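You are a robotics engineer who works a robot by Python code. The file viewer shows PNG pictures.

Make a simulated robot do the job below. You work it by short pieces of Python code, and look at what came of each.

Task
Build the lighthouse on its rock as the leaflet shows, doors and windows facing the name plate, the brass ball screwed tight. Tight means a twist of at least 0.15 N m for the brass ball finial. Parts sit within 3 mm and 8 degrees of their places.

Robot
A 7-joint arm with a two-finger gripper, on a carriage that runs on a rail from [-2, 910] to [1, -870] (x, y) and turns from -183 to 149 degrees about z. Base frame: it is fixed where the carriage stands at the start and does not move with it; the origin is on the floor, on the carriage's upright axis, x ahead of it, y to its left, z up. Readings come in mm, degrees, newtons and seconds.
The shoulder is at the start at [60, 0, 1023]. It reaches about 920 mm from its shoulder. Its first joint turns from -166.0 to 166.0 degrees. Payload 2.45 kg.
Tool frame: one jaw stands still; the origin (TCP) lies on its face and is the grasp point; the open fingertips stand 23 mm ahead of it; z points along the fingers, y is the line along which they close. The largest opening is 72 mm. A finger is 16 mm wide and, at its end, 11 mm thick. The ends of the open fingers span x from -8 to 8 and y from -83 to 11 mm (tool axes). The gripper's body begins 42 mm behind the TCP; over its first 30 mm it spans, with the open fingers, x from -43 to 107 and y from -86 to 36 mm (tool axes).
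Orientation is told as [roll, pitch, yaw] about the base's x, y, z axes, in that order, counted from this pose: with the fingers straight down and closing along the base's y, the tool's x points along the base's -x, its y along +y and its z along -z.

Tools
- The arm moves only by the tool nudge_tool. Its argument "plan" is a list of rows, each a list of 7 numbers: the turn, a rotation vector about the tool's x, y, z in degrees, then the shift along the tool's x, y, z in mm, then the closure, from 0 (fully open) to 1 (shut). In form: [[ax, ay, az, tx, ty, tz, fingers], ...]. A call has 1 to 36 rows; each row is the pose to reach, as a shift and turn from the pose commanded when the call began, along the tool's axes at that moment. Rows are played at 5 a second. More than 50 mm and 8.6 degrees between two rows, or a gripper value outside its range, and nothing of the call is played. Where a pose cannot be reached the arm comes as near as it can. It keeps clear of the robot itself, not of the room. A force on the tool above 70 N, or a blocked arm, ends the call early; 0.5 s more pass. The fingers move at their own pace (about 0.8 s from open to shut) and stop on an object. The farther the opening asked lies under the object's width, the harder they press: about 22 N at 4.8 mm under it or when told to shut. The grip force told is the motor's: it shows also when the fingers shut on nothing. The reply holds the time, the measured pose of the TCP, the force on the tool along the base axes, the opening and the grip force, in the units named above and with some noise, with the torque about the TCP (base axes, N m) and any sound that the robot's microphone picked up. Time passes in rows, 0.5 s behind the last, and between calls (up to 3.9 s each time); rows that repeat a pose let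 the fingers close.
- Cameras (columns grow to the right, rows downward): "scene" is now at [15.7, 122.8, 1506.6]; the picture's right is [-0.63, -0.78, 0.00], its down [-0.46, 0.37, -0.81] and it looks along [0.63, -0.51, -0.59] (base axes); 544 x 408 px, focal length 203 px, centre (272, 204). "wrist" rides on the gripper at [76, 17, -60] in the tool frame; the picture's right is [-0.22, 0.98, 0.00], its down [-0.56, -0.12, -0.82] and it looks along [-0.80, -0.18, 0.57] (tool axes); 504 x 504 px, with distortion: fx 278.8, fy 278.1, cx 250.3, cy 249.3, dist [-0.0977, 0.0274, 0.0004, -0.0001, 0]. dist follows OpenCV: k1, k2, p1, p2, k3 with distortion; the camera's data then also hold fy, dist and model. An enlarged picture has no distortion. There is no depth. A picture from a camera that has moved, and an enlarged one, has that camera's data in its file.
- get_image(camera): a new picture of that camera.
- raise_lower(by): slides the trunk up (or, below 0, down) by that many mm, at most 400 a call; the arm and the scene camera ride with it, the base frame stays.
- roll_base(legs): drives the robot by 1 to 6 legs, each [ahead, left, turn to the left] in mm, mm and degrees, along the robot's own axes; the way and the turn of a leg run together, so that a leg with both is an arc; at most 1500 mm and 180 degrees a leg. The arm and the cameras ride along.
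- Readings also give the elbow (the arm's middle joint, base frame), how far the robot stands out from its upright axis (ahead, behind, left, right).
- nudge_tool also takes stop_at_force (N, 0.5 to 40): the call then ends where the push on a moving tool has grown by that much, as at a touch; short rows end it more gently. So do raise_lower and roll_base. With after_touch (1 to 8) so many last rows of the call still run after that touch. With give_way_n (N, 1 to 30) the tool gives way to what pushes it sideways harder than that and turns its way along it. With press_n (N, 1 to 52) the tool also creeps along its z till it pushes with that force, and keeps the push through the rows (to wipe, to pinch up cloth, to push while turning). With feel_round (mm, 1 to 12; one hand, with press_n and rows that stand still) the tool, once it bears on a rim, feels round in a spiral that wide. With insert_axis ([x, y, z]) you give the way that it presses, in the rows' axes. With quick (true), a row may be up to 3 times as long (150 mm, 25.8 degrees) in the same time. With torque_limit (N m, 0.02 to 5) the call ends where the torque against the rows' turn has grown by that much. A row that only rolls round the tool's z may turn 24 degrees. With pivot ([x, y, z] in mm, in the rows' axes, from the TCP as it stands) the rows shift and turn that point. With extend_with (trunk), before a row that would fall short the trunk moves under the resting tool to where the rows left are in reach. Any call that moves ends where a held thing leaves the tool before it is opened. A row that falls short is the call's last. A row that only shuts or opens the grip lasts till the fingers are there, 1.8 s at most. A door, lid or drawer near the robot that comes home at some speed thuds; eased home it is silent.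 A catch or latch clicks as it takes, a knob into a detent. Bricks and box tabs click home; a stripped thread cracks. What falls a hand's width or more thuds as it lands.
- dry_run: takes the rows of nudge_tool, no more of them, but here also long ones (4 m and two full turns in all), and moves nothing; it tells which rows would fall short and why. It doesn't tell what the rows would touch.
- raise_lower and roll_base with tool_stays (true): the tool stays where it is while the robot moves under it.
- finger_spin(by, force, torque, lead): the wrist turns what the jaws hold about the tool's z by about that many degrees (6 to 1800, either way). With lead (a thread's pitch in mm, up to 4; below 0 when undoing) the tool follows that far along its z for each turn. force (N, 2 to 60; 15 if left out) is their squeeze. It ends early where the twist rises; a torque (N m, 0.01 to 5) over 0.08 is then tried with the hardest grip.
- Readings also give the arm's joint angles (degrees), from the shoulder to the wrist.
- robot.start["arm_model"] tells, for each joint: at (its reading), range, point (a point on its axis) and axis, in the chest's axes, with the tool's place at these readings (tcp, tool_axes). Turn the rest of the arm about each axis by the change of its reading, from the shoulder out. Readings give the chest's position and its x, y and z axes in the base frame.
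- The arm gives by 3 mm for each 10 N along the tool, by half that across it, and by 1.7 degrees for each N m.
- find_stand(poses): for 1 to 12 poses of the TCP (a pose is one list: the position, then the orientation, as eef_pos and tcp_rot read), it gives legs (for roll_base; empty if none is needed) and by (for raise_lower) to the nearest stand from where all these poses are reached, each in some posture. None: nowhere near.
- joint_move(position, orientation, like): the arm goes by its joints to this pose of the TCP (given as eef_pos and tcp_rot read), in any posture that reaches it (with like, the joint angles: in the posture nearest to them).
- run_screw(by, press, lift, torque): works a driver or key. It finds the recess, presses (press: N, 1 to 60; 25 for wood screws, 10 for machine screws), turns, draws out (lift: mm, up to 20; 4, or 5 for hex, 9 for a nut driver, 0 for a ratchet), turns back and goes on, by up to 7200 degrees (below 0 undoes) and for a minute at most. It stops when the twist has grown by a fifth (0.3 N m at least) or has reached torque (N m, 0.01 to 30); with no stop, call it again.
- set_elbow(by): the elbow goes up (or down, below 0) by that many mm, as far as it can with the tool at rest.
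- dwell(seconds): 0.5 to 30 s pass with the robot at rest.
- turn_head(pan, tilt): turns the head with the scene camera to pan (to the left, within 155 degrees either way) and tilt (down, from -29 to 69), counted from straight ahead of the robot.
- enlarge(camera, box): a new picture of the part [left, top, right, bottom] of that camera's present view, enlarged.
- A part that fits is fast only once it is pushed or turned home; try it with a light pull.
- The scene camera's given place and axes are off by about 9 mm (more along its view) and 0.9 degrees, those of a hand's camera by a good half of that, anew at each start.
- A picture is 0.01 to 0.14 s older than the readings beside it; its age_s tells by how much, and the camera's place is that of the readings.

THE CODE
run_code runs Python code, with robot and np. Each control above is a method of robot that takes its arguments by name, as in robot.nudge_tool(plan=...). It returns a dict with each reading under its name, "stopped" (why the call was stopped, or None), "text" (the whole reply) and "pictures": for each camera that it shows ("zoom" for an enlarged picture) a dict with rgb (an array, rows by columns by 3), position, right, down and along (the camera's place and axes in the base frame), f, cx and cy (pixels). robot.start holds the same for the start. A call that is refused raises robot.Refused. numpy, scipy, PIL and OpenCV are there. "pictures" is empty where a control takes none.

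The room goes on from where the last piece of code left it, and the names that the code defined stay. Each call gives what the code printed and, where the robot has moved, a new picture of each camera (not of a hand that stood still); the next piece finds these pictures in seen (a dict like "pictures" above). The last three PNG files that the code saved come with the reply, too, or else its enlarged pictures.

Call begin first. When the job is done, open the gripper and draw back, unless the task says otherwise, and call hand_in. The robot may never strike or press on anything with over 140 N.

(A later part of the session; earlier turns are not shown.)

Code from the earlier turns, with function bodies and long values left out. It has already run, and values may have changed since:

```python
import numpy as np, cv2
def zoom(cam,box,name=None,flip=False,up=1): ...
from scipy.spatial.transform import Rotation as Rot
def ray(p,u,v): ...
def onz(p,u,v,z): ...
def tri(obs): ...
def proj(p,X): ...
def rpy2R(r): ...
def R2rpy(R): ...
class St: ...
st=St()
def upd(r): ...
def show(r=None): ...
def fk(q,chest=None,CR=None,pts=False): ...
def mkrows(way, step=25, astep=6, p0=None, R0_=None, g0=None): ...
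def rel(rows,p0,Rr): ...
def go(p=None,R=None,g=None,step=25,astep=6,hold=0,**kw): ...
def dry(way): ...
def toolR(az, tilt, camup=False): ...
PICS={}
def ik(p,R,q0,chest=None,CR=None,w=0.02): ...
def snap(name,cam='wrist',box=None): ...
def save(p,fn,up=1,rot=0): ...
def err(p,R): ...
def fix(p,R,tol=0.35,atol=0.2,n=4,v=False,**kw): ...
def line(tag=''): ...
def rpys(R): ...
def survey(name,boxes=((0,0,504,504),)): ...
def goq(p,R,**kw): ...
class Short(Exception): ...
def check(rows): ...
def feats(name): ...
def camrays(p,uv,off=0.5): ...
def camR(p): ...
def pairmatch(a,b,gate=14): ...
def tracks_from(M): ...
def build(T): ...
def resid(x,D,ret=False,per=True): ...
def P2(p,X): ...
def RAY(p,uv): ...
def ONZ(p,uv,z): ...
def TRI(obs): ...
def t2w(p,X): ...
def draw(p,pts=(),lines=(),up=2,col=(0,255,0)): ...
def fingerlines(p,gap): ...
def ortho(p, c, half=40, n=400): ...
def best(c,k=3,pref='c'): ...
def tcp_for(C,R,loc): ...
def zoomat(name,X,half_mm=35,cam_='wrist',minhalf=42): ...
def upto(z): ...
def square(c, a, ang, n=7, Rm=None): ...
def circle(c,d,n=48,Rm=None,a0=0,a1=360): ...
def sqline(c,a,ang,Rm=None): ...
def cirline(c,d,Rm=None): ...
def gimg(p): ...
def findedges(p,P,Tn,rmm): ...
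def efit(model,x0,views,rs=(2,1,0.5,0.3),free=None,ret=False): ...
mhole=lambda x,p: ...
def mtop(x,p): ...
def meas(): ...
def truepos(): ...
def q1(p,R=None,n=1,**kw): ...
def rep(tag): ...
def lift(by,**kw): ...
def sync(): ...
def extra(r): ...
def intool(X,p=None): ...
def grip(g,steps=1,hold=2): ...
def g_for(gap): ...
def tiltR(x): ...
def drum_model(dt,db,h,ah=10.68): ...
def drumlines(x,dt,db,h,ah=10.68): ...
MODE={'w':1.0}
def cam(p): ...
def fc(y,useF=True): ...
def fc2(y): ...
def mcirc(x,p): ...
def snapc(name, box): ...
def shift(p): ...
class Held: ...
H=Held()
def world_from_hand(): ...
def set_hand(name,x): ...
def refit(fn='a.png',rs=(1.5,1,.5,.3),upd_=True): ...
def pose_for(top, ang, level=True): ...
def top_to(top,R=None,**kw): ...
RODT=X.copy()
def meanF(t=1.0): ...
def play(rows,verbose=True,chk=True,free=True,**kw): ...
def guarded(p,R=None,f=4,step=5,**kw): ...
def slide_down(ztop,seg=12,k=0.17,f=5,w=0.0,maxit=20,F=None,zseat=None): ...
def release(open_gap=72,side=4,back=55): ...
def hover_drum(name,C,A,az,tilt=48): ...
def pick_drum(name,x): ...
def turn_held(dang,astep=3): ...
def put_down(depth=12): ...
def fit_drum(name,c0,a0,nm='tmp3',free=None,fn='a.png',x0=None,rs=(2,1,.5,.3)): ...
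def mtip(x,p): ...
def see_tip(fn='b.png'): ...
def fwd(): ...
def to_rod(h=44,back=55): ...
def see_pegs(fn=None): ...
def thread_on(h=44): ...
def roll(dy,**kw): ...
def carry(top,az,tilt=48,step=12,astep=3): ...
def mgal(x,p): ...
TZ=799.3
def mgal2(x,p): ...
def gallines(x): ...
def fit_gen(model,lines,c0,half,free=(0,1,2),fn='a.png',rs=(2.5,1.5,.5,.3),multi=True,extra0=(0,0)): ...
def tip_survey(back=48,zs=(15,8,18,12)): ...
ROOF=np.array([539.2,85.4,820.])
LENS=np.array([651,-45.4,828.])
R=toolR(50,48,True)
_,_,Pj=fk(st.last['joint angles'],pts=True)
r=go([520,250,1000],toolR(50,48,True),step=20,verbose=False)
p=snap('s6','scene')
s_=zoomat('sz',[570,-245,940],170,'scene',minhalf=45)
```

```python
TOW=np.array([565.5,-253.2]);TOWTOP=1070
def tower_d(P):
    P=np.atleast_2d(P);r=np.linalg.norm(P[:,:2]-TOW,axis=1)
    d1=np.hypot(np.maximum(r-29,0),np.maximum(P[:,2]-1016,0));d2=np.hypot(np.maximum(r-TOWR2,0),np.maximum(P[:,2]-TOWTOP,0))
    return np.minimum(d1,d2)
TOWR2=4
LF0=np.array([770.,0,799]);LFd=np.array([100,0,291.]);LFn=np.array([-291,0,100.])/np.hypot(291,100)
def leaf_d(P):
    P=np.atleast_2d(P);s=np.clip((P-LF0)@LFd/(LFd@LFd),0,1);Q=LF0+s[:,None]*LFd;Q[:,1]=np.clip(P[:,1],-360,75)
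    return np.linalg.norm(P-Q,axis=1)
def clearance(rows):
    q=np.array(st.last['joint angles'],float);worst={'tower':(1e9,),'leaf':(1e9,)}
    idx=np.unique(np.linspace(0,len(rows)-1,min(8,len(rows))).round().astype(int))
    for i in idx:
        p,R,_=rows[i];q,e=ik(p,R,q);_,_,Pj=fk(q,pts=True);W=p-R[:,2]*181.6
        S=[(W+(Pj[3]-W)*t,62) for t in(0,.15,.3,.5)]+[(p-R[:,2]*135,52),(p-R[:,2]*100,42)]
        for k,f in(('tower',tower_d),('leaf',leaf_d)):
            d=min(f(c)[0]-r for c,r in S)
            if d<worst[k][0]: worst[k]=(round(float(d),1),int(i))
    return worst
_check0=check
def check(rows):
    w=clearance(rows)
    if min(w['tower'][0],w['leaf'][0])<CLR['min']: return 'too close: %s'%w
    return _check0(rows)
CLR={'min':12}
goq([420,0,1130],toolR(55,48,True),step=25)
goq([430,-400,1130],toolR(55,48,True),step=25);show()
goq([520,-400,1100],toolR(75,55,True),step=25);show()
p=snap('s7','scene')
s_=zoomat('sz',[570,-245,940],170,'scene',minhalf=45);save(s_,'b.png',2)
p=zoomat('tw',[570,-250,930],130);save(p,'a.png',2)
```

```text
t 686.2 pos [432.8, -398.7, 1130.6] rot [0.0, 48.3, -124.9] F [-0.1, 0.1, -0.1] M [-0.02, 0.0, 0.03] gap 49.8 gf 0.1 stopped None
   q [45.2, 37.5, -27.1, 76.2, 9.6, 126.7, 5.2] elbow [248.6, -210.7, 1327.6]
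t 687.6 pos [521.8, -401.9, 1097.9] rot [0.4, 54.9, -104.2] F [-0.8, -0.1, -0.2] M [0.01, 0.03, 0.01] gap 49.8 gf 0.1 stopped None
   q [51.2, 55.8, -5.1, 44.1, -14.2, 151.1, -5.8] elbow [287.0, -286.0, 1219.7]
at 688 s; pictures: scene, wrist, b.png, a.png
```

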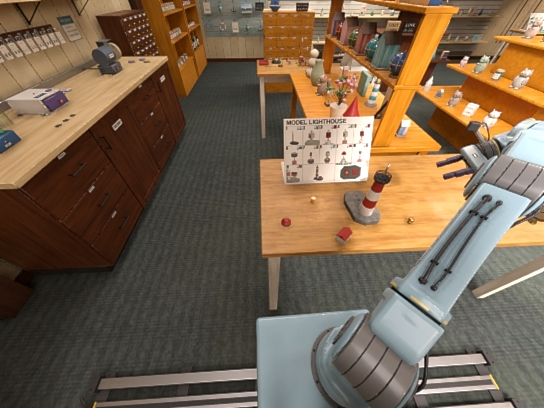

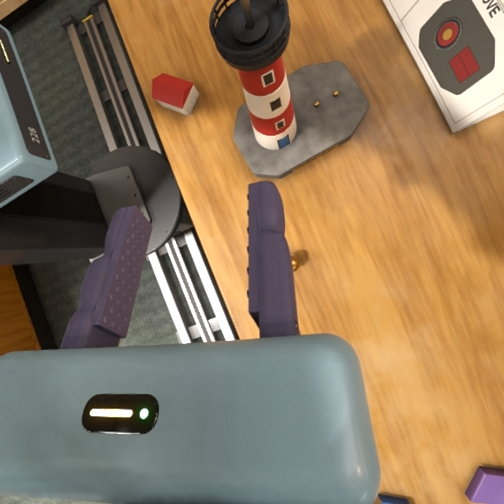

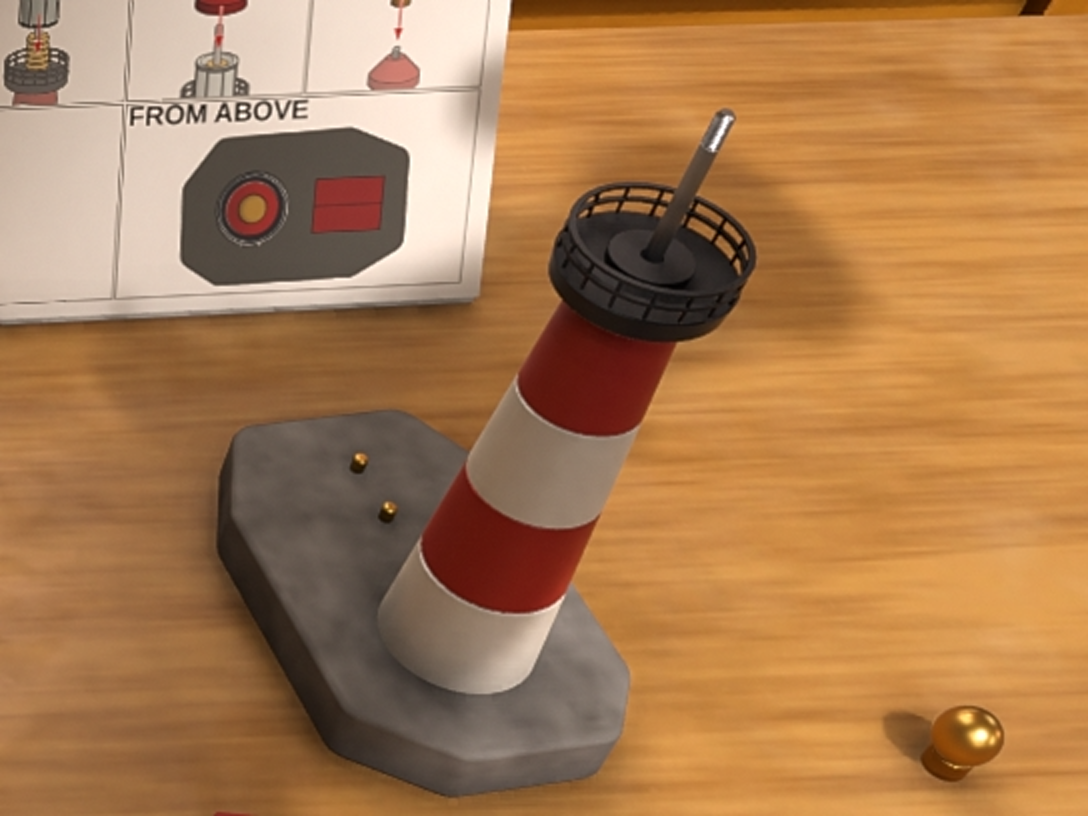

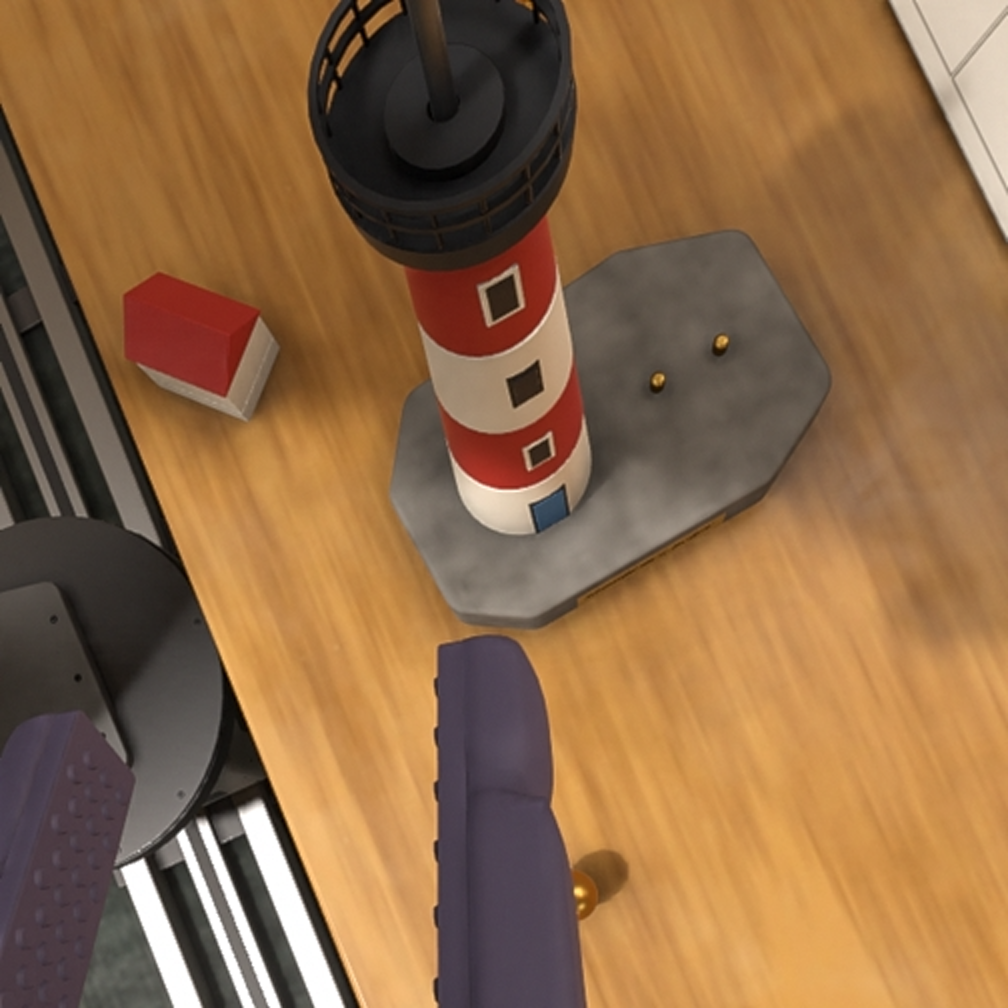

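```python
MODE['w']=0.5
PEG=np.array([[628.8,-247.7,829.5],[656.9,-245.2,829.5]]);see_pegs()
lv=[PICS['le1_0'],PICS['le2_0']]
lc,e=TRI([(lv[0],230.5,248.5),(lv[1],714.5-504,272.5)]);print('lens hole',lc,e)
print(TRI([(lv[0],230.5,248.5),(lv[1],714.5-504,272.5),(PICS['c2_0'],832/2,949/2)]))
for p in lv: print(efit(mcirc,[*lc,7],[p],free=[0,1,3],rs=(1,.5,.3)),efit(mcirc,[*lc,17],[p],free=[0,1,3],rs=(.7,.3,.3)),efit(mcirc,[*(lc-[0,0,3]),20],[p],free=[0,1,3],rs=(.7,.3,.3)))
rv=[PICS['ro0_0'],PICS['ro1_0']]
rc,e=TRI([(rv[0],245,252.5),(rv[1],749-504,222)]);print('roof hole',rc,e)
for p in rv: print(efit(mcirc,[*rc,7],[p],free=[0,1,3],rs=(1,.5,.3)),efit(mcirc,[*rc,15.5],[p],free=[0,1,3],rs=(.7,.3,.3)))
def mroof(x,p):
    c=np.array(x[:3]);a=circle(c,x[3],n=16);b=circle(c,x[4],n=24);d=circle(c-[0,0,x[5]],x[6],n=48)
    return np.r_[a[0],b[0],d[0]],np.r_[a[1],b[1],d[1]]
for p in rv:
  for h in(12,15,18): print(efit(mroof,[*rc,7,15.5,h,42],[p],free=[0,1,3,4,5,6],rs=(1.5,1,.5,.3)))
xr,q=efit(mroof,[*rc,7,15.5,15,42],[rv[1]],free=[0,1,3,4,5,6],rs=(1.5,1,.5,.3));c=xr[:3]
save(draw(rv[1],lines=[cirline(c,xr[3]),cirline(c,xr[4]),cirline(c-[0,0,xr[5]],xr[6]),cirline([c[0],c[1],TZ],xr[6])]),'a.png')
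c=efit(mcirc,[*lc,7],[lv[0]],free=[0,1,3],rs=(1,.5,.3))[0][:3]
save(draw(lv[0],lines=[cirline(c,7.1),cirline(c,17),cirline(c-[0,0,3],20),cirline([c[0],c[1],TZ+3],20)]),'b.png')
MODE['w']=1.0
```

```text
pegs [ 630.77 -245.38  826.5   658.79 -242.91  826.5 ] 28.123134652518644 5.037366487749503
lens hole [650.38 -45.33 827.83] [0.34, 0.34]
(array([650.3 , -45.8 , 828.36]), [0.29, 0.63, 0.68])
(array([650.55, -45.64, 827.83,   7.14]), (0.07, 1.0, 32)) (array([650.55, -45.57, 827.83,  17.09]), (0.34, 0.88, 32)) (array([650.57, -45.66, 824.83,  20.01]), (0.14, 0.94, 32))
(array([650.12, -45.1 , 827.83,   7.14]), (0.03, 1.0, 32)) (array([650.13, -45.1 , 827.83,  16.97]), (0.24, 1.0, 31)) (array([650.13, -45.11, 824.83,  19.98]), (0.22, 0.94, 31))
roof hole [542.06  84.75 824.58] [0.01, 0.01]
(array([542.01,  84.72, 824.58,   6.92]), (0.0, 1.0, 32)) (array([542.01,  84.71, 824.58,  15.57]), (0.02, 1.0, 31))
(array([542.03,  84.73, 824.58,   6.85]), (0.0, 1.0, 32)) (array([542.03,  84.72, 824.58,  15.43]), (0.02, 1.0, 29))
(array([542.01,  84.72, 824.58,   6.91,  15.6 ,  14.12,  41.02]), (0.03, 1.0, 80))
(array([542.01,  84.72, 824.58,   6.92,  15.6 ,  14.14,  41.03]), (0.03, 1.0, 80))
(array([542.01,  84.72, 824.58,   6.91,  15.6 ,  14.13,  41.03]), (0.03, 0.99, 80))
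(array([542.04,  84.72, 824.58,   6.85,  15.44,  13.69,  40.55]), (0.07, 0.99, 86))
(array([542.05,  84.72, 824.58,   6.85,  15.44,  13.68,  40.54]), (0.07, 0.99, 86))
(array([542.04,  84.72, 824.58,   6.85,  15.44,  16.29,  43.45]), (0.23, 0.8, 84))
at 688 s; pictures: a.png, b.png
```

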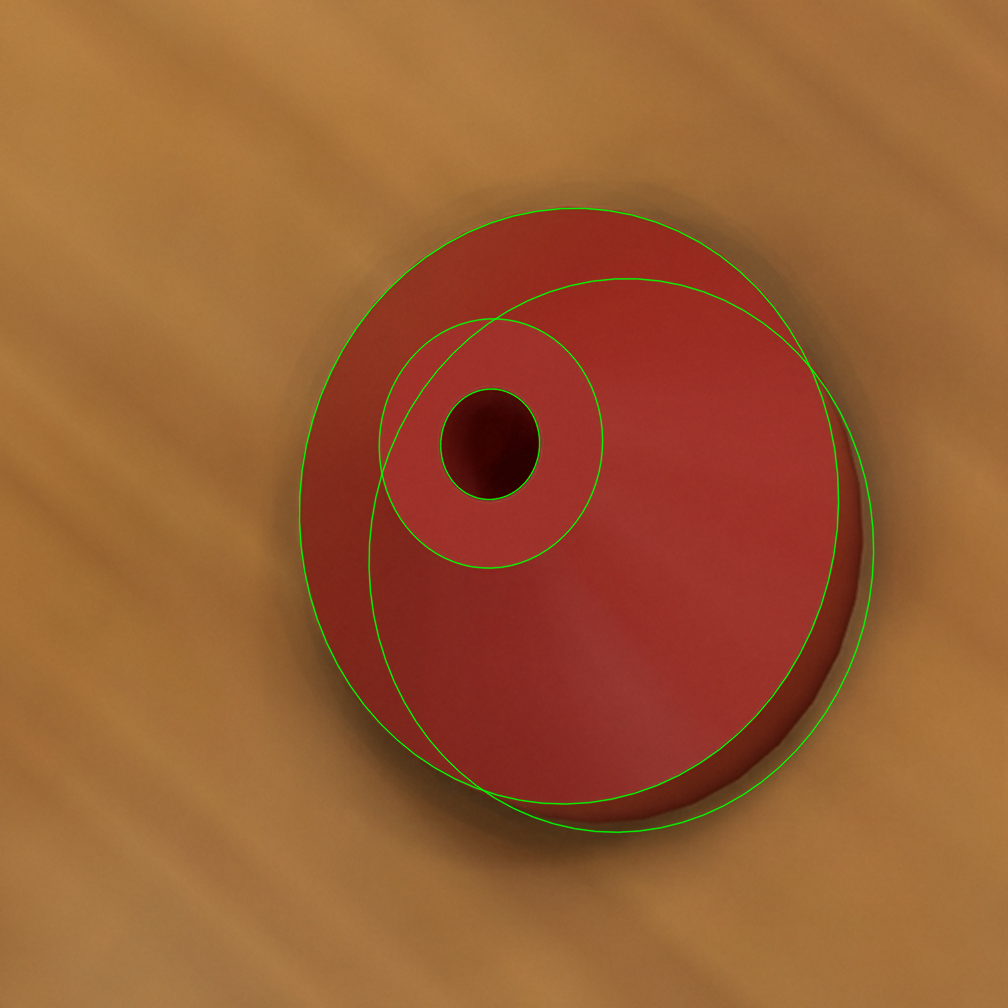

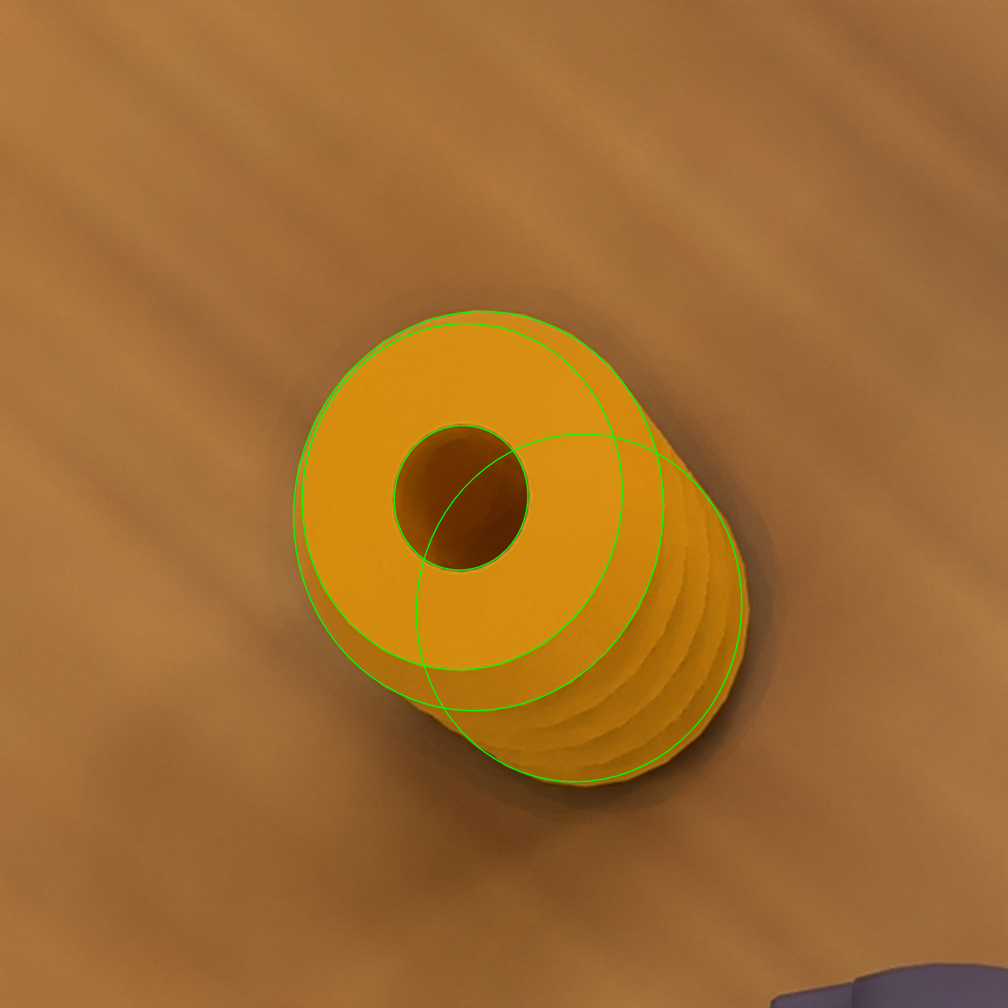

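```python
TOW=np.array([567.,-251.5])
def mlens(x,p):
    Rm=Rot.from_rotvec(np.radians([x[3],x[4],0])).as_matrix();c=np.array(x[:3])
    a=circle(c,7.14,n=24,Rm=Rm);b=circle(c,17.03,n=24,Rm=Rm);d=circle(c-Rm[:,2]*3,20,n=36,Rm=Rm)
    return np.r_[a[0],b[0],d[0]],np.r_[a[1],b[1],d[1]]
def lenslines(x):
    Rm=Rot.from_rotvec(np.radians([x[3],x[4],0])).as_matrix();c=np.array(x[:3])
    return [cirline(c,7.14,Rm),cirline(c,17.03,Rm),cirline(c-Rm[:,2]*3,20,Rm),cirline(c-Rm[:,2]*26.5,20,Rm)]
goq([430,-380,1140],toolR(55,48,True),step=25)
goq([470,20,1140],toolR(45,48,True),step=25,g=g_for(36))
LENS=np.array([650.3,-45.4,828.3]);R=toolR(22,48,True)
goq(tcp_for(LENS+[0,0,120],R,[0,-16,12]),R,step=20);show()
rows=mkrows([(tcp_for(LENS-[0,0,9],R,[0,-16,12]),R,st.grip)]);print(clearance(rows))
goq(tcp_for(LENS+[0,0,35],R,[0,-22,12]),R,step=15);show()
x=fit_gen(mlens,lenslines,LENS,18,free=(0,1))
```

```text
t 696.4 pos [649.1, -61.8, 957.7] rot [0.2, 48.1, -158.0] F [0.0, -0.1, -0.1] M [0.01, -0.05, 0.01] gap 35.4 gf 0.0 stopped None
   q [-5.9, 38.5, -27.0, 111.8, 97.6, 47.2, 39.6] elbow [340.2, 8.9, 1320.6]
{'tower': (53.3, 5), 'leaf': (169.5, 5)}
t 698.2 pos [651.2, -68.7, 871.0] rot [0.2, 48.1, -158.0] F [0.5, -0.4, 0.7] M [-0.03, -0.02, 0.01] gap 35.4 gf 0.0 stopped None
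   q [-4.2, 49.2, -25.7, 111.5, 107.9, 53.7, 25.7] elbow [390.4, 2.9, 1261.3]
fit [650.91 -46.07 828.3    0.     0.  ] (0.8, 0.7, 84) tool [-26.3  -21.21  34.55]
at 698 s; pictures: scene, wrist, a.png
```

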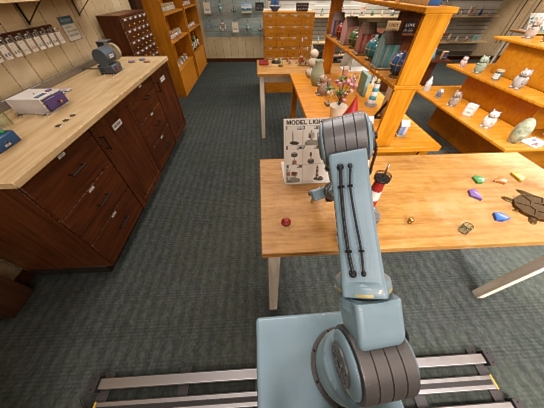

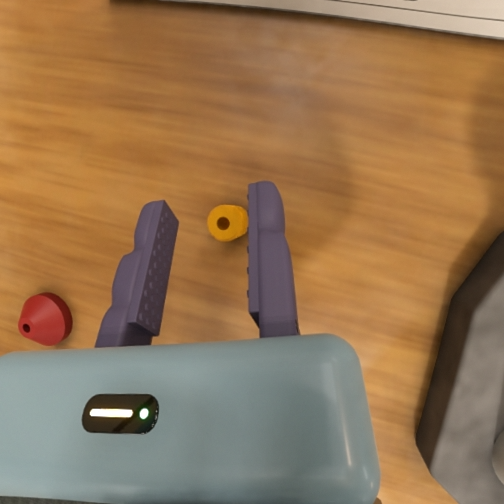

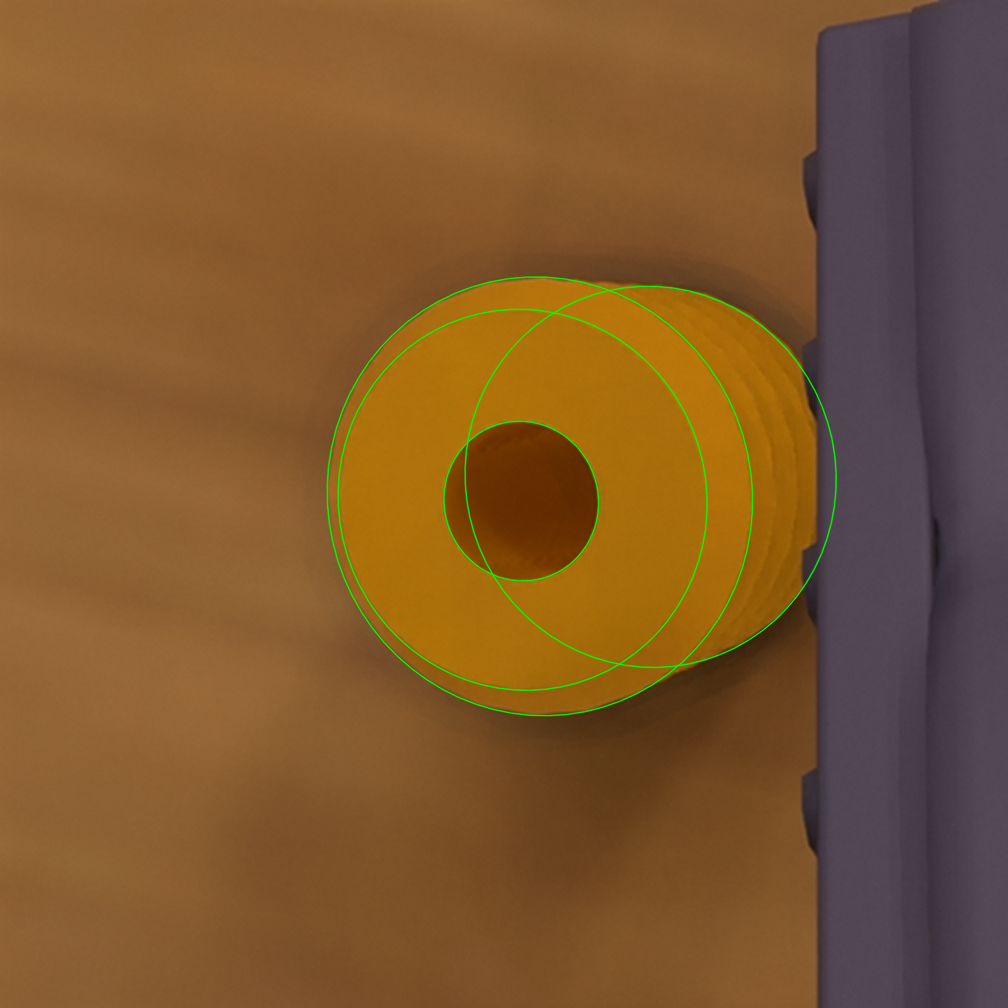

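```python
def approach(model,lines,C,half,dzG,locz,r,tol=0.7,maxit=6,fn=None):
    R=st.R.copy();G=C-[0,0,dzG]
    rr=guarded(tcp_for(G,R,[0,-(r+6.5),locz]),R,f=3,step=4);assert not rr['stopped']
    for i in range(maxit):
        x=fit_gen(model,lines,C,half,fn=fn)
        d=intool(x[:3]-[0,0,dzG])-[0,-(r+1.0),locz];print('adjust',d)
        if abs(d[1])<tol and np.hypot(d[0],d[2])<1.8: break
        if d[1]<-3: d[1]+=0.8
        guarded(st.p+R@d*(1 if i==0 else 0.8),R,step=2,f=3,free=False)
    return x
x=approach(mlens,lenslines,np.array([650.6,-45.7,828.3]),18,9,12,10)
grip(g_for(24),hold=2);grip(g_for(16),hold=4)
q1(st.p+[0,0,3],n=2);q1(st.p+[0,0,3],n=2)
c0=t2w(dict(tp=st.mp,tR=st.mR),[0,-10,12])[0]+[0,0,9]
x=fit_gen(mlens,lenslines,c0,18);show()
```

```text
fit [650.06 -44.49 828.18   0.     0.  ] (0.17, 0.89, 84) tool [  3.59 -17.61   6.06]
adjust [-3.11 -6.63  0.07]
fit [649.93 -44.98 826.86   0.     0.  ] (0.16, 0.93, 84) tool [  7.64 -12.35   5.22]
adjust [ 0.94 -1.38 -0.77]
fit [650.43 -44.96 828.81   0.     0.  ] (0.23, 0.93, 84) tool [  6.75 -11.46   5.52]
adjust [ 0.05 -0.48 -0.47]
grip 0.6666666666666667 gap 23.6 gf 0.0 F [0.5, 1.1, -1.0] mean force: [-0.01, -0.28, 0.18]
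grip 0.7777777777777778 gap 17.9 gf 8.4 F [-0.4, 0.2, 0.2] mean force: [-0.05, 0.06, 0.13]
fit [648.68 -45.82 834.49   0.     0.  ] (0.22, 0.93, 82) tool [ 6.8  -9.66  5.46]
t 706.2 pos [644.3, -58.0, 833.1] rot [0.1, 48.0, -158.0] F [-0.4, 0.3, 0.4] M [-0.03, 0.01, 0.03] gap 17.9 gf 8.2 stopped None
   q [-5.0, 53.6, -25.1, 112.4, 113.3, 56.8, 19.6] elbow [407.8, 11.5, 1237.4]
at 706 s; pictures: scene, wrist, a.png
```

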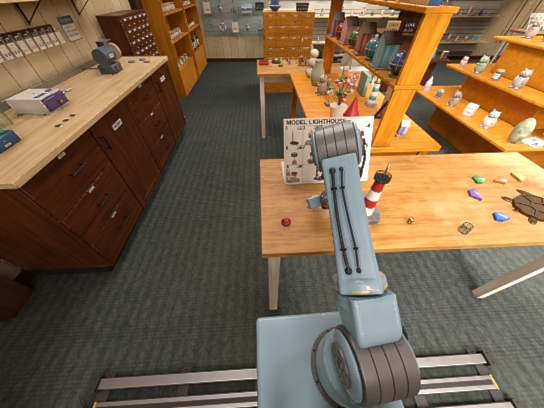

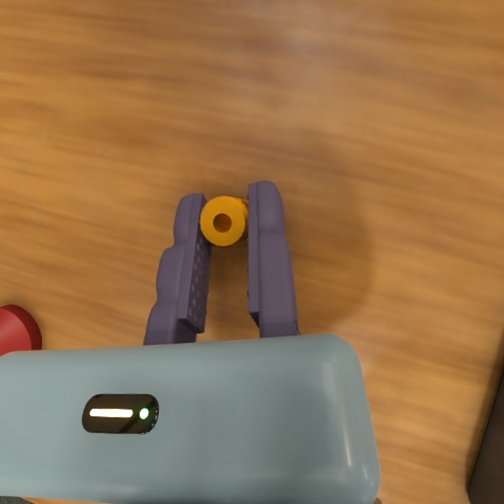

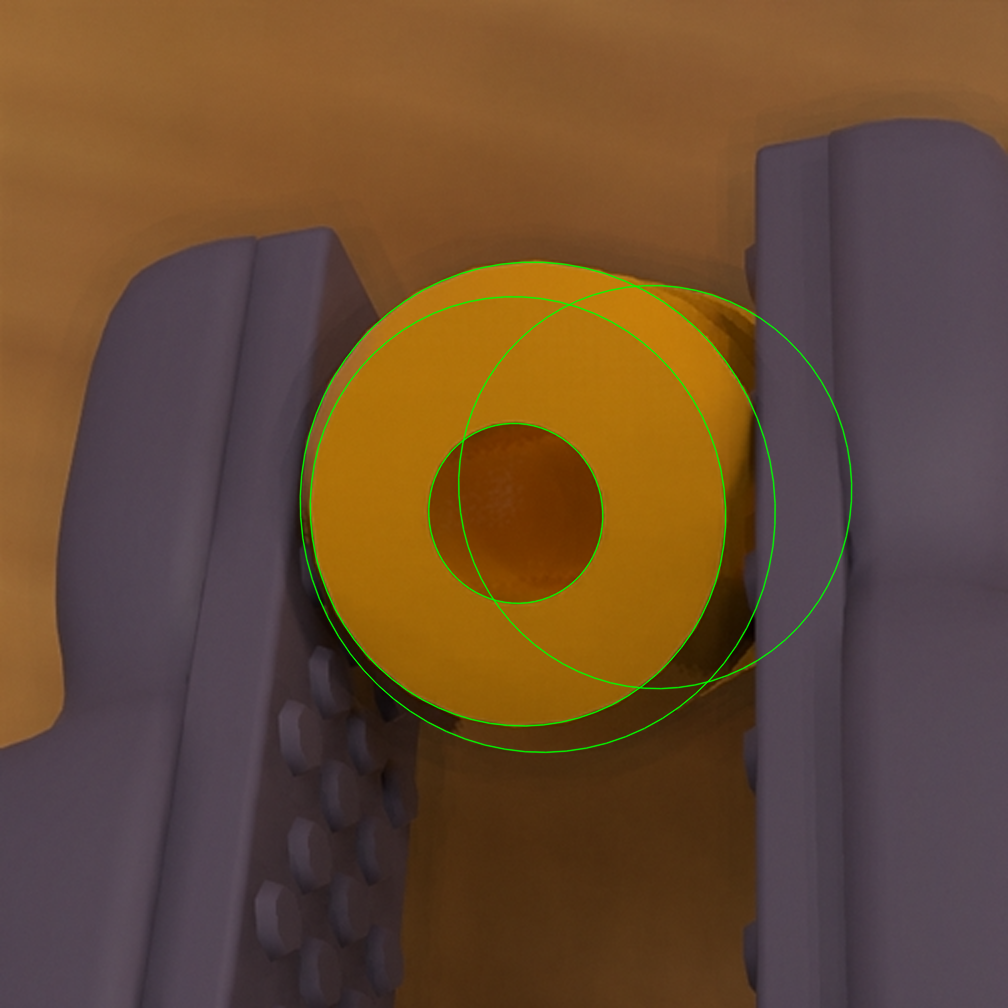

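```python
grip(g_for(12.5),hold=3)
x=fit_gen(mlens,lenslines,x[:3],18,fn=None)
H.c=intool(x[:3]);H.name='lens';H.R=st.mR.T.copy()
carry([645,-45,960],22);carry([560,-40,1150],30,step=15);carry([500,-290,1150],45,step=15)
RODT[:2]=TOW
def see_tip(fn='b.png',rng=2):
    p=zoomat('tip',RODT,10);best_=None
    for dx in range(-rng,rng+1):
      for dy in range(-rng,rng+1):
        try: xx,q=efit(mtip,RODT+[dx,dy,0],[p],rs=(.6,.3,.2),free=[0,1])
        except Exception: continue
        if best_ is None or q[1]*q[2]-q[0]*3>best_[1][1]*best_[1][2]-best_[1][0]*3: best_=(xx,q)
    xx,q=best_;print('tip',xx,q,'in cmd frame',xx-(st.mp-st.p))
    if fn: save(draw(p,lines=[cirline(xx,3.95)]),fn)
    return xx-(st.mp-st.p)
carry([*(RODT-fwd()*50)[:2],1100],45)
t=see_tip(rng=4);show()
x=fit_gen(mlens,lenslines,st.mp+st.mR@H.c,18)
```

```text
grip 0.8263888888888888 gap 17.8 gf 21.8 F [0.5, -0.5, -1.2] mean force: [-0.01, 0.11, 0.08]
fit [648.76 -46.   834.38   0.     0.  ] (0.2, 0.89, 81) tool [ 6.8  -9.46  5.47]
tip [ 567.29 -252.69 1068.92] (0.02, 1.0, 24) in cmd frame [ 565.47 -251.66 1070.6 ]
t 718.7 pos [534.3, -300.8, 1096.7] rot [-0.2, 48.1, -135.3] F [-0.2, -0.2, -0.6] M [0.03, 0.01, 0.0] gap 17.8 gf 22.2 stopped None
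   q [27.6, 33.8, -29.7, 89.9, 34.9, 97.9, 28.9] elbow [280.2, -137.5, 1341.4]
fit [ 533.72 -287.98 1098.02    0.      0.  ] (0.25, 0.88, 82) tool [ 6.73 -9.5   5.56]
at 719 s; pictures: scene, wrist, b.png, a.png
```

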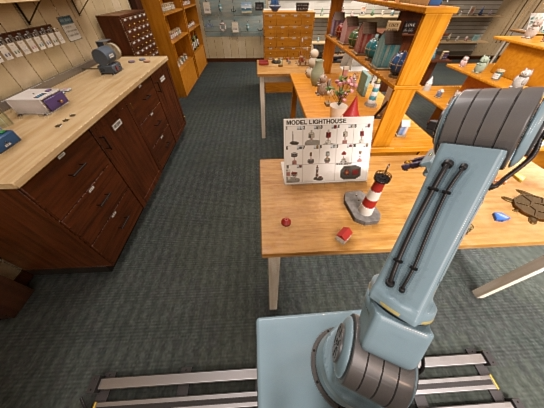

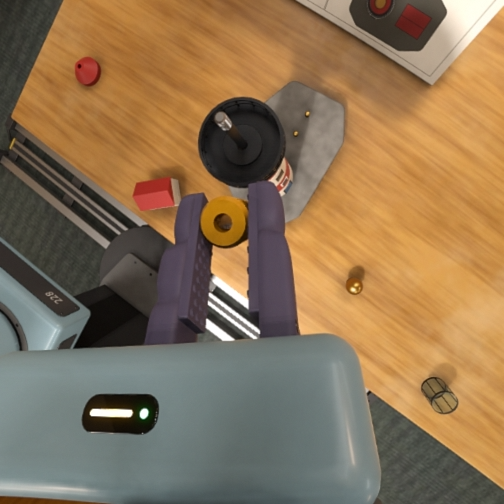

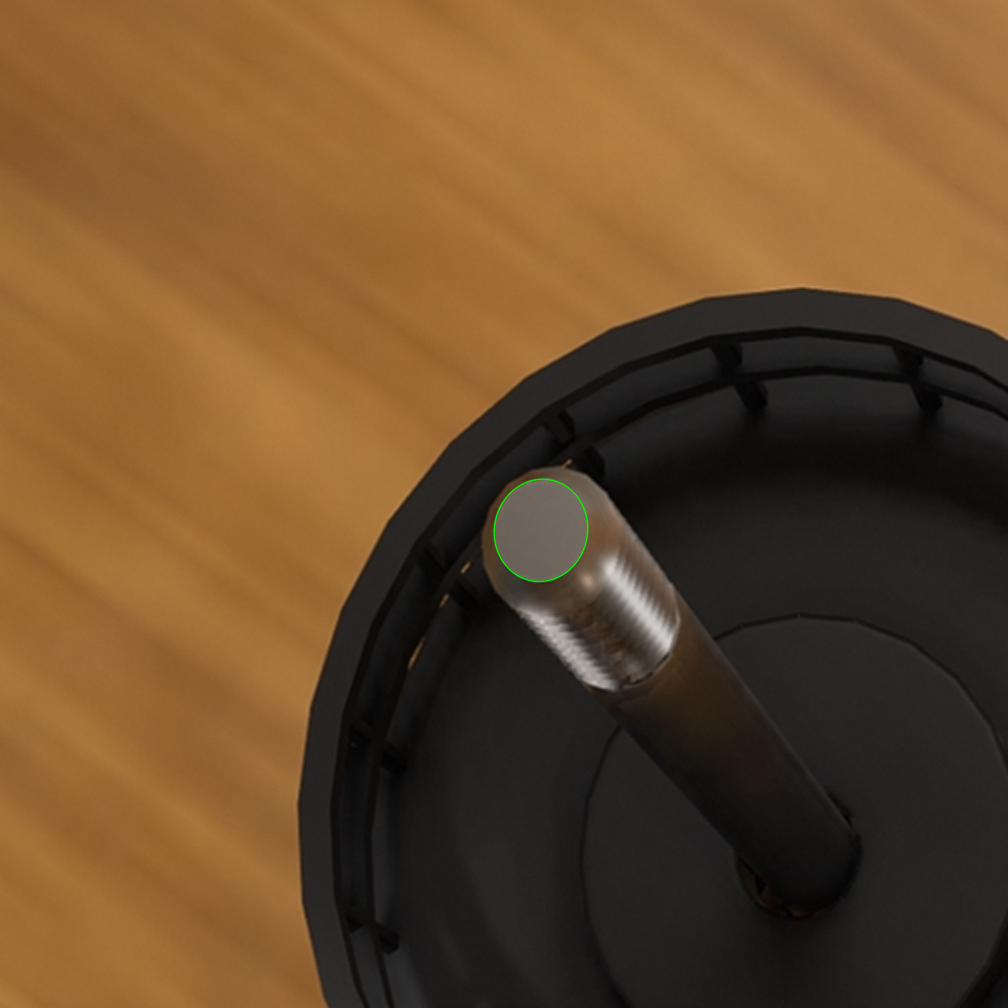

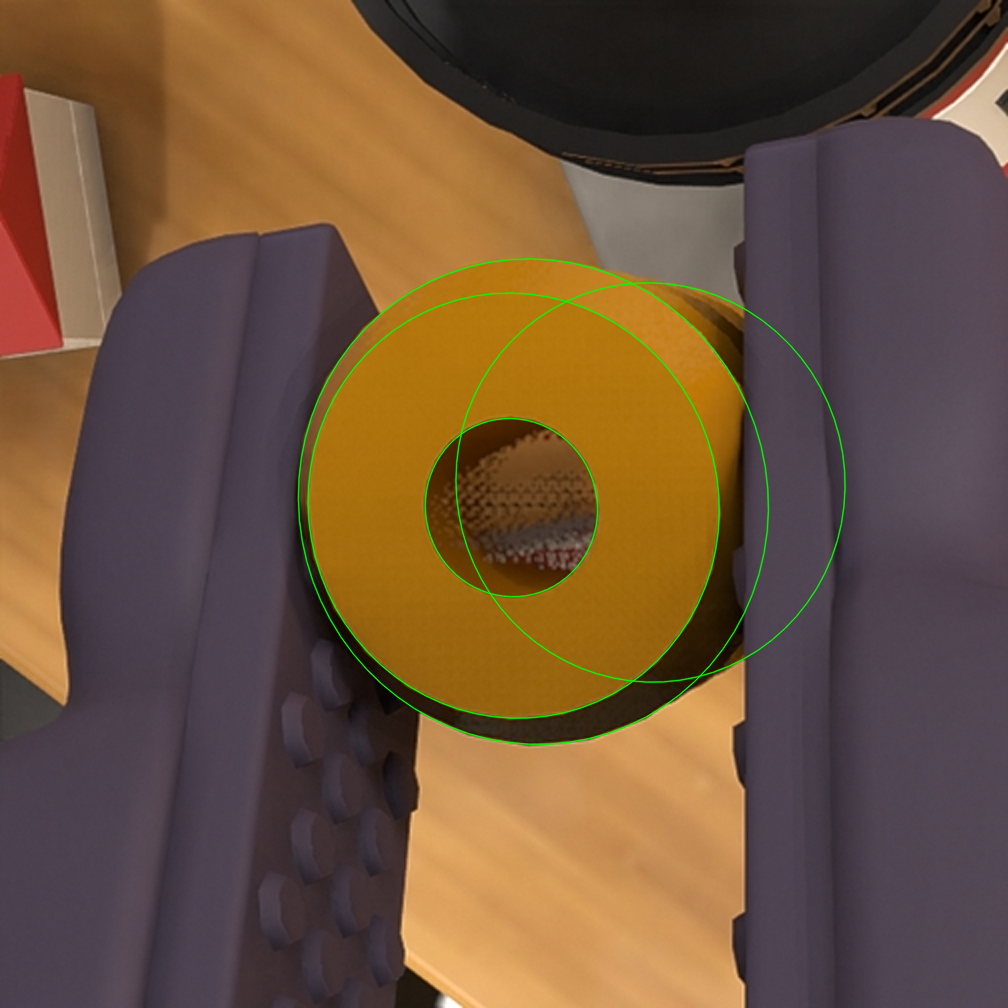

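```python
def tip_survey(back,h,n=5):
    T=[];Tr=[]
    for i in range(n):
        dz=[0,3,-1,2,4,1][i%6];db=[0,2,4,1,3,0][i%6]
        play(mkrows([(top_to([*(RODT-fwd()*(back+db))[:2],RODT[2]+h+dz]),st.R,st.grip)],step=10)+[],verbose=False,free=False)
        upd(robot.dwell(seconds=0.5))
        t=see_tip();T.append(t);Tr.append(t+(st.mp-st.p))
    T=np.array(T);Tr=np.array(Tr);print('cmd',T.mean(0),T.std(0),'read',Tr.mean(0),Tr.std(0))
    # consistent mean: xy in the commanded frame
    return T.mean(0),Tr.mean(0)
RODT[:2]=[566.4,-252.2];TOW=RODT[:2].copy()
tc,tr=tip_survey(30,35)
def over(tc,h):
    play(mkrows([(top_to([*tc[:2],tc[2]+h+5]),st.R,st.grip)],step=8),verbose=False,free=False)
over(tc,30)
s_=zoomat('sz',RODT,30,'scene',minhalf=25);save(s_,'c.png',2)
r=guarded(top_to([*tc[:2],tc[2]+18]),f=2.5,step=1.5,free=False)
print(st.p+st.R@H.c,st.mp+st.mR@H.c,meanF())
x=fit_gen(mlens,lenslines,st.mp+st.mR@H.c,18)
```

```text
tip [ 567.6  -251.86 1068.92] (0.03, 1.0, 24) in cmd frame [ 567.09 -250.86 1068.86]
tip [ 566.82 -252.23 1068.92] (0.2, 1.0, 24) in cmd frame [ 566.69 -251.44 1069.76]
tip [ 566.12 -250.74 1068.92] (0.06, 0.96, 24) in cmd frame [ 566.28 -251.66 1069.76]
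tip [ 566.65 -251.81 1068.92] (0.13, 0.96, 24) in cmd frame [ 566.63 -251.92 1069.66]
tip [ 567.23 -251.74 1068.92] (0.13, 1.0, 24) in cmd frame [ 566.8  -252.06 1069.76]
cmd [ 566.7  -251.59 1069.56] [0.26 0.42 0.35] read [ 566.88 -251.68 1068.92] [0.51 0.5  0.  ]
[ 566.7  -251.59 1087.56] [ 566.64 -250.92 1085.93] [ 0.03  0.13 -0.29]
fit [ 566.53 -250.99 1086.03    0.      0.  ] (0.15, 0.88, 82) tool [ 6.75 -9.48  5.54]
at 729 s; pictures: scene, wrist, b.png, c.png, a.png
```

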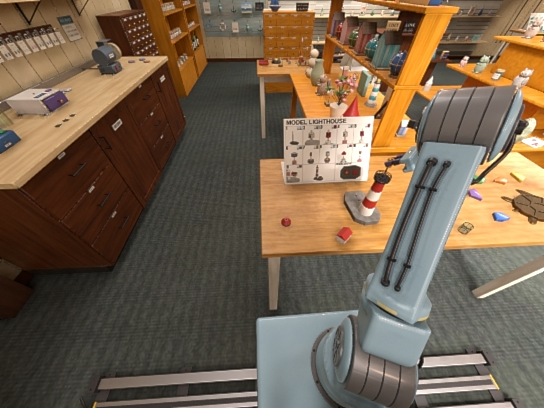

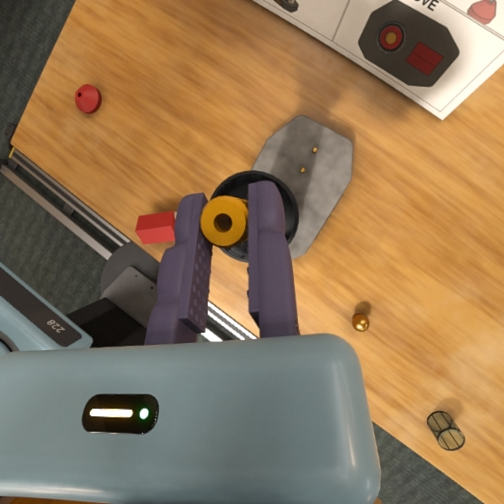

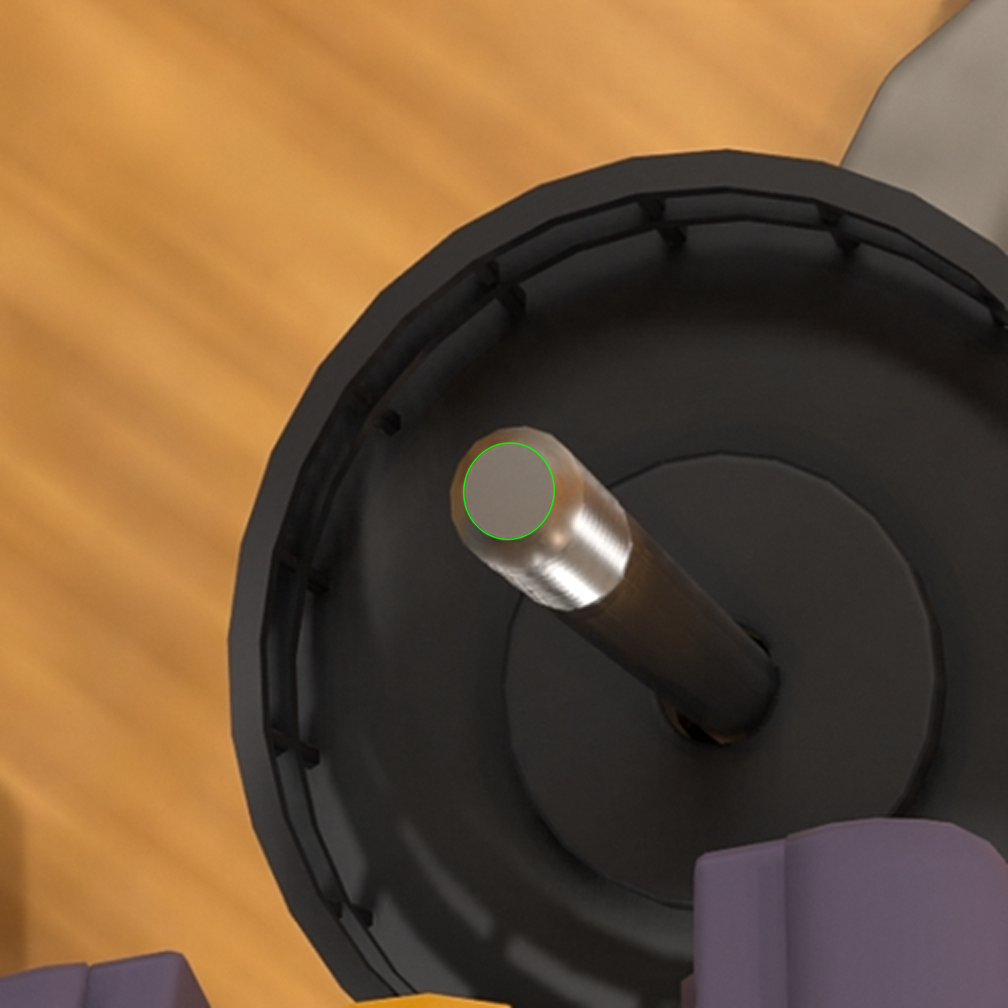

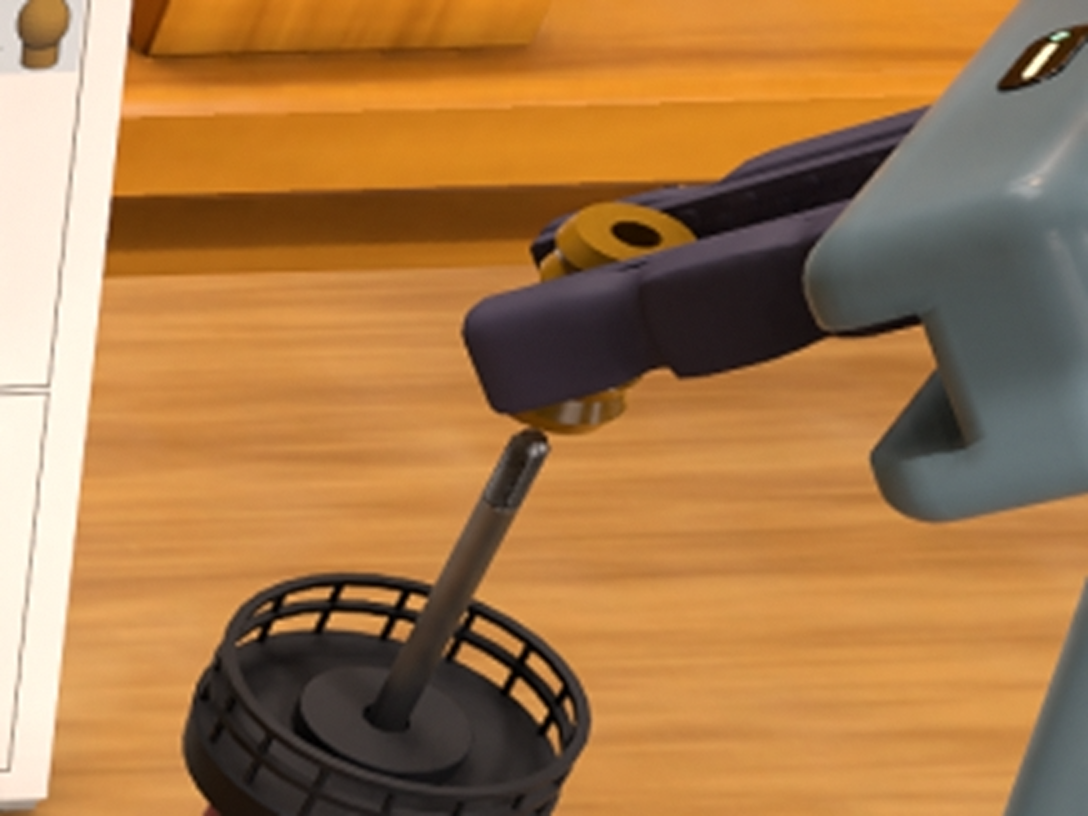

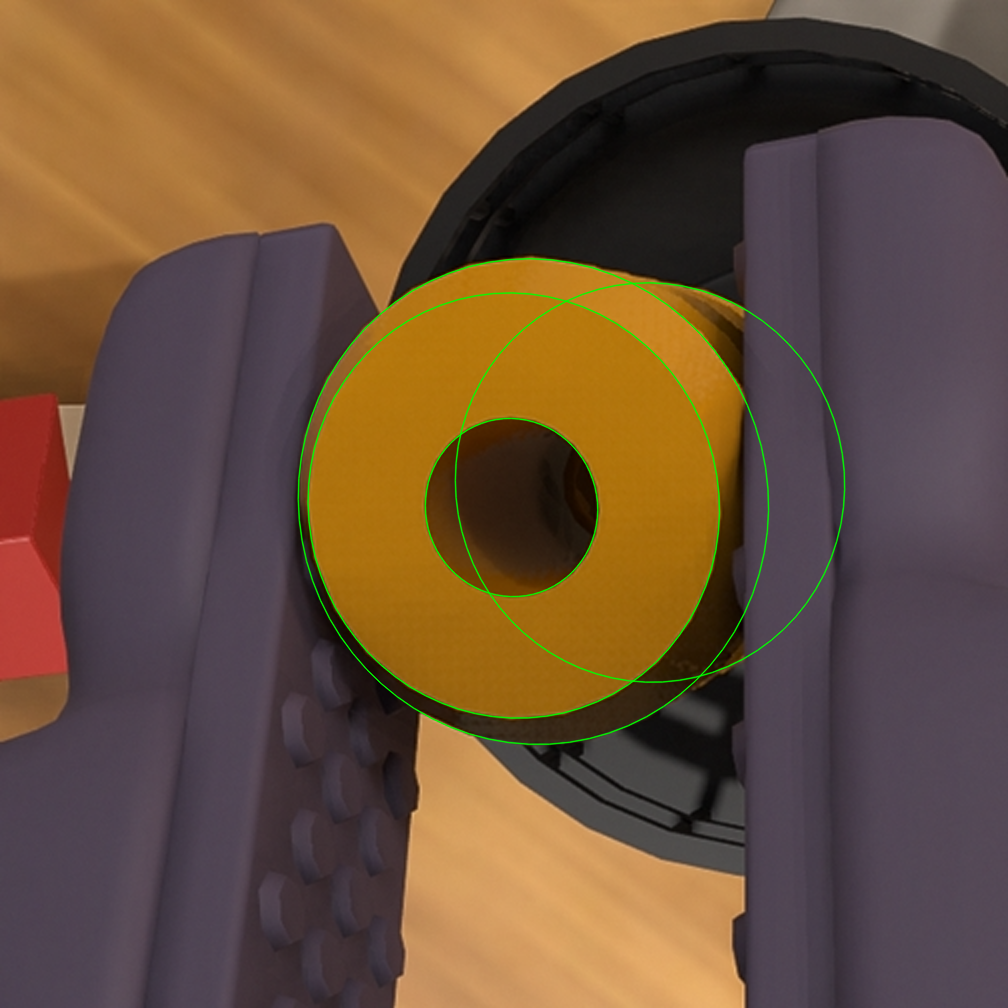

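```python
F=slide_down(1046,w=0.1,seg=11,f=5,zseat=1035.5)
if (st.p+st.R@H.c)[2]<1047: F=slide_down(1030,w=0.1,seg=6,f=3.5,F=F,zseat=1035.5)
x=fit_gen(mlens,lenslines,st.mp+st.mR@H.c,26);show()
s_=zoomat('sz',RODT-[0,0,35],40,'scene',minhalf=25);save(s_,'c.png',2)
```

```text
top cmd [ 566.7  -251.59 1085.49] read [ 566.31 -251.82 1084.83] F [ 0.53  0.12 -0.23] gap 17.8 STOP
top cmd [ 566.7  -251.59 1084.79] read [ 566.33 -251.82 1084.82] F [0.65 0.04 0.62] gap 17.8 STOP
bears
fit [ 566.34 -251.82 1084.78    0.      0.  ] (0.2, 0.91, 82) tool [ 6.77 -9.46  5.5 ]
t 733.1 pos [566.9, -264.6, 1083.4] rot [-0.1, 48.1, -135.2] F [0.6, -0.9, 1.0] M [-0.01, 0.02, 0.01] gap 17.8 gf 21.7 stopped None
   q [22.5, 34.6, -29.5, 90.9, 39.9, 92.4, 32.7] elbow [294.3, -119.4, 1338.9]
at 733 s; pictures: scene, wrist, a.png, c.png
```

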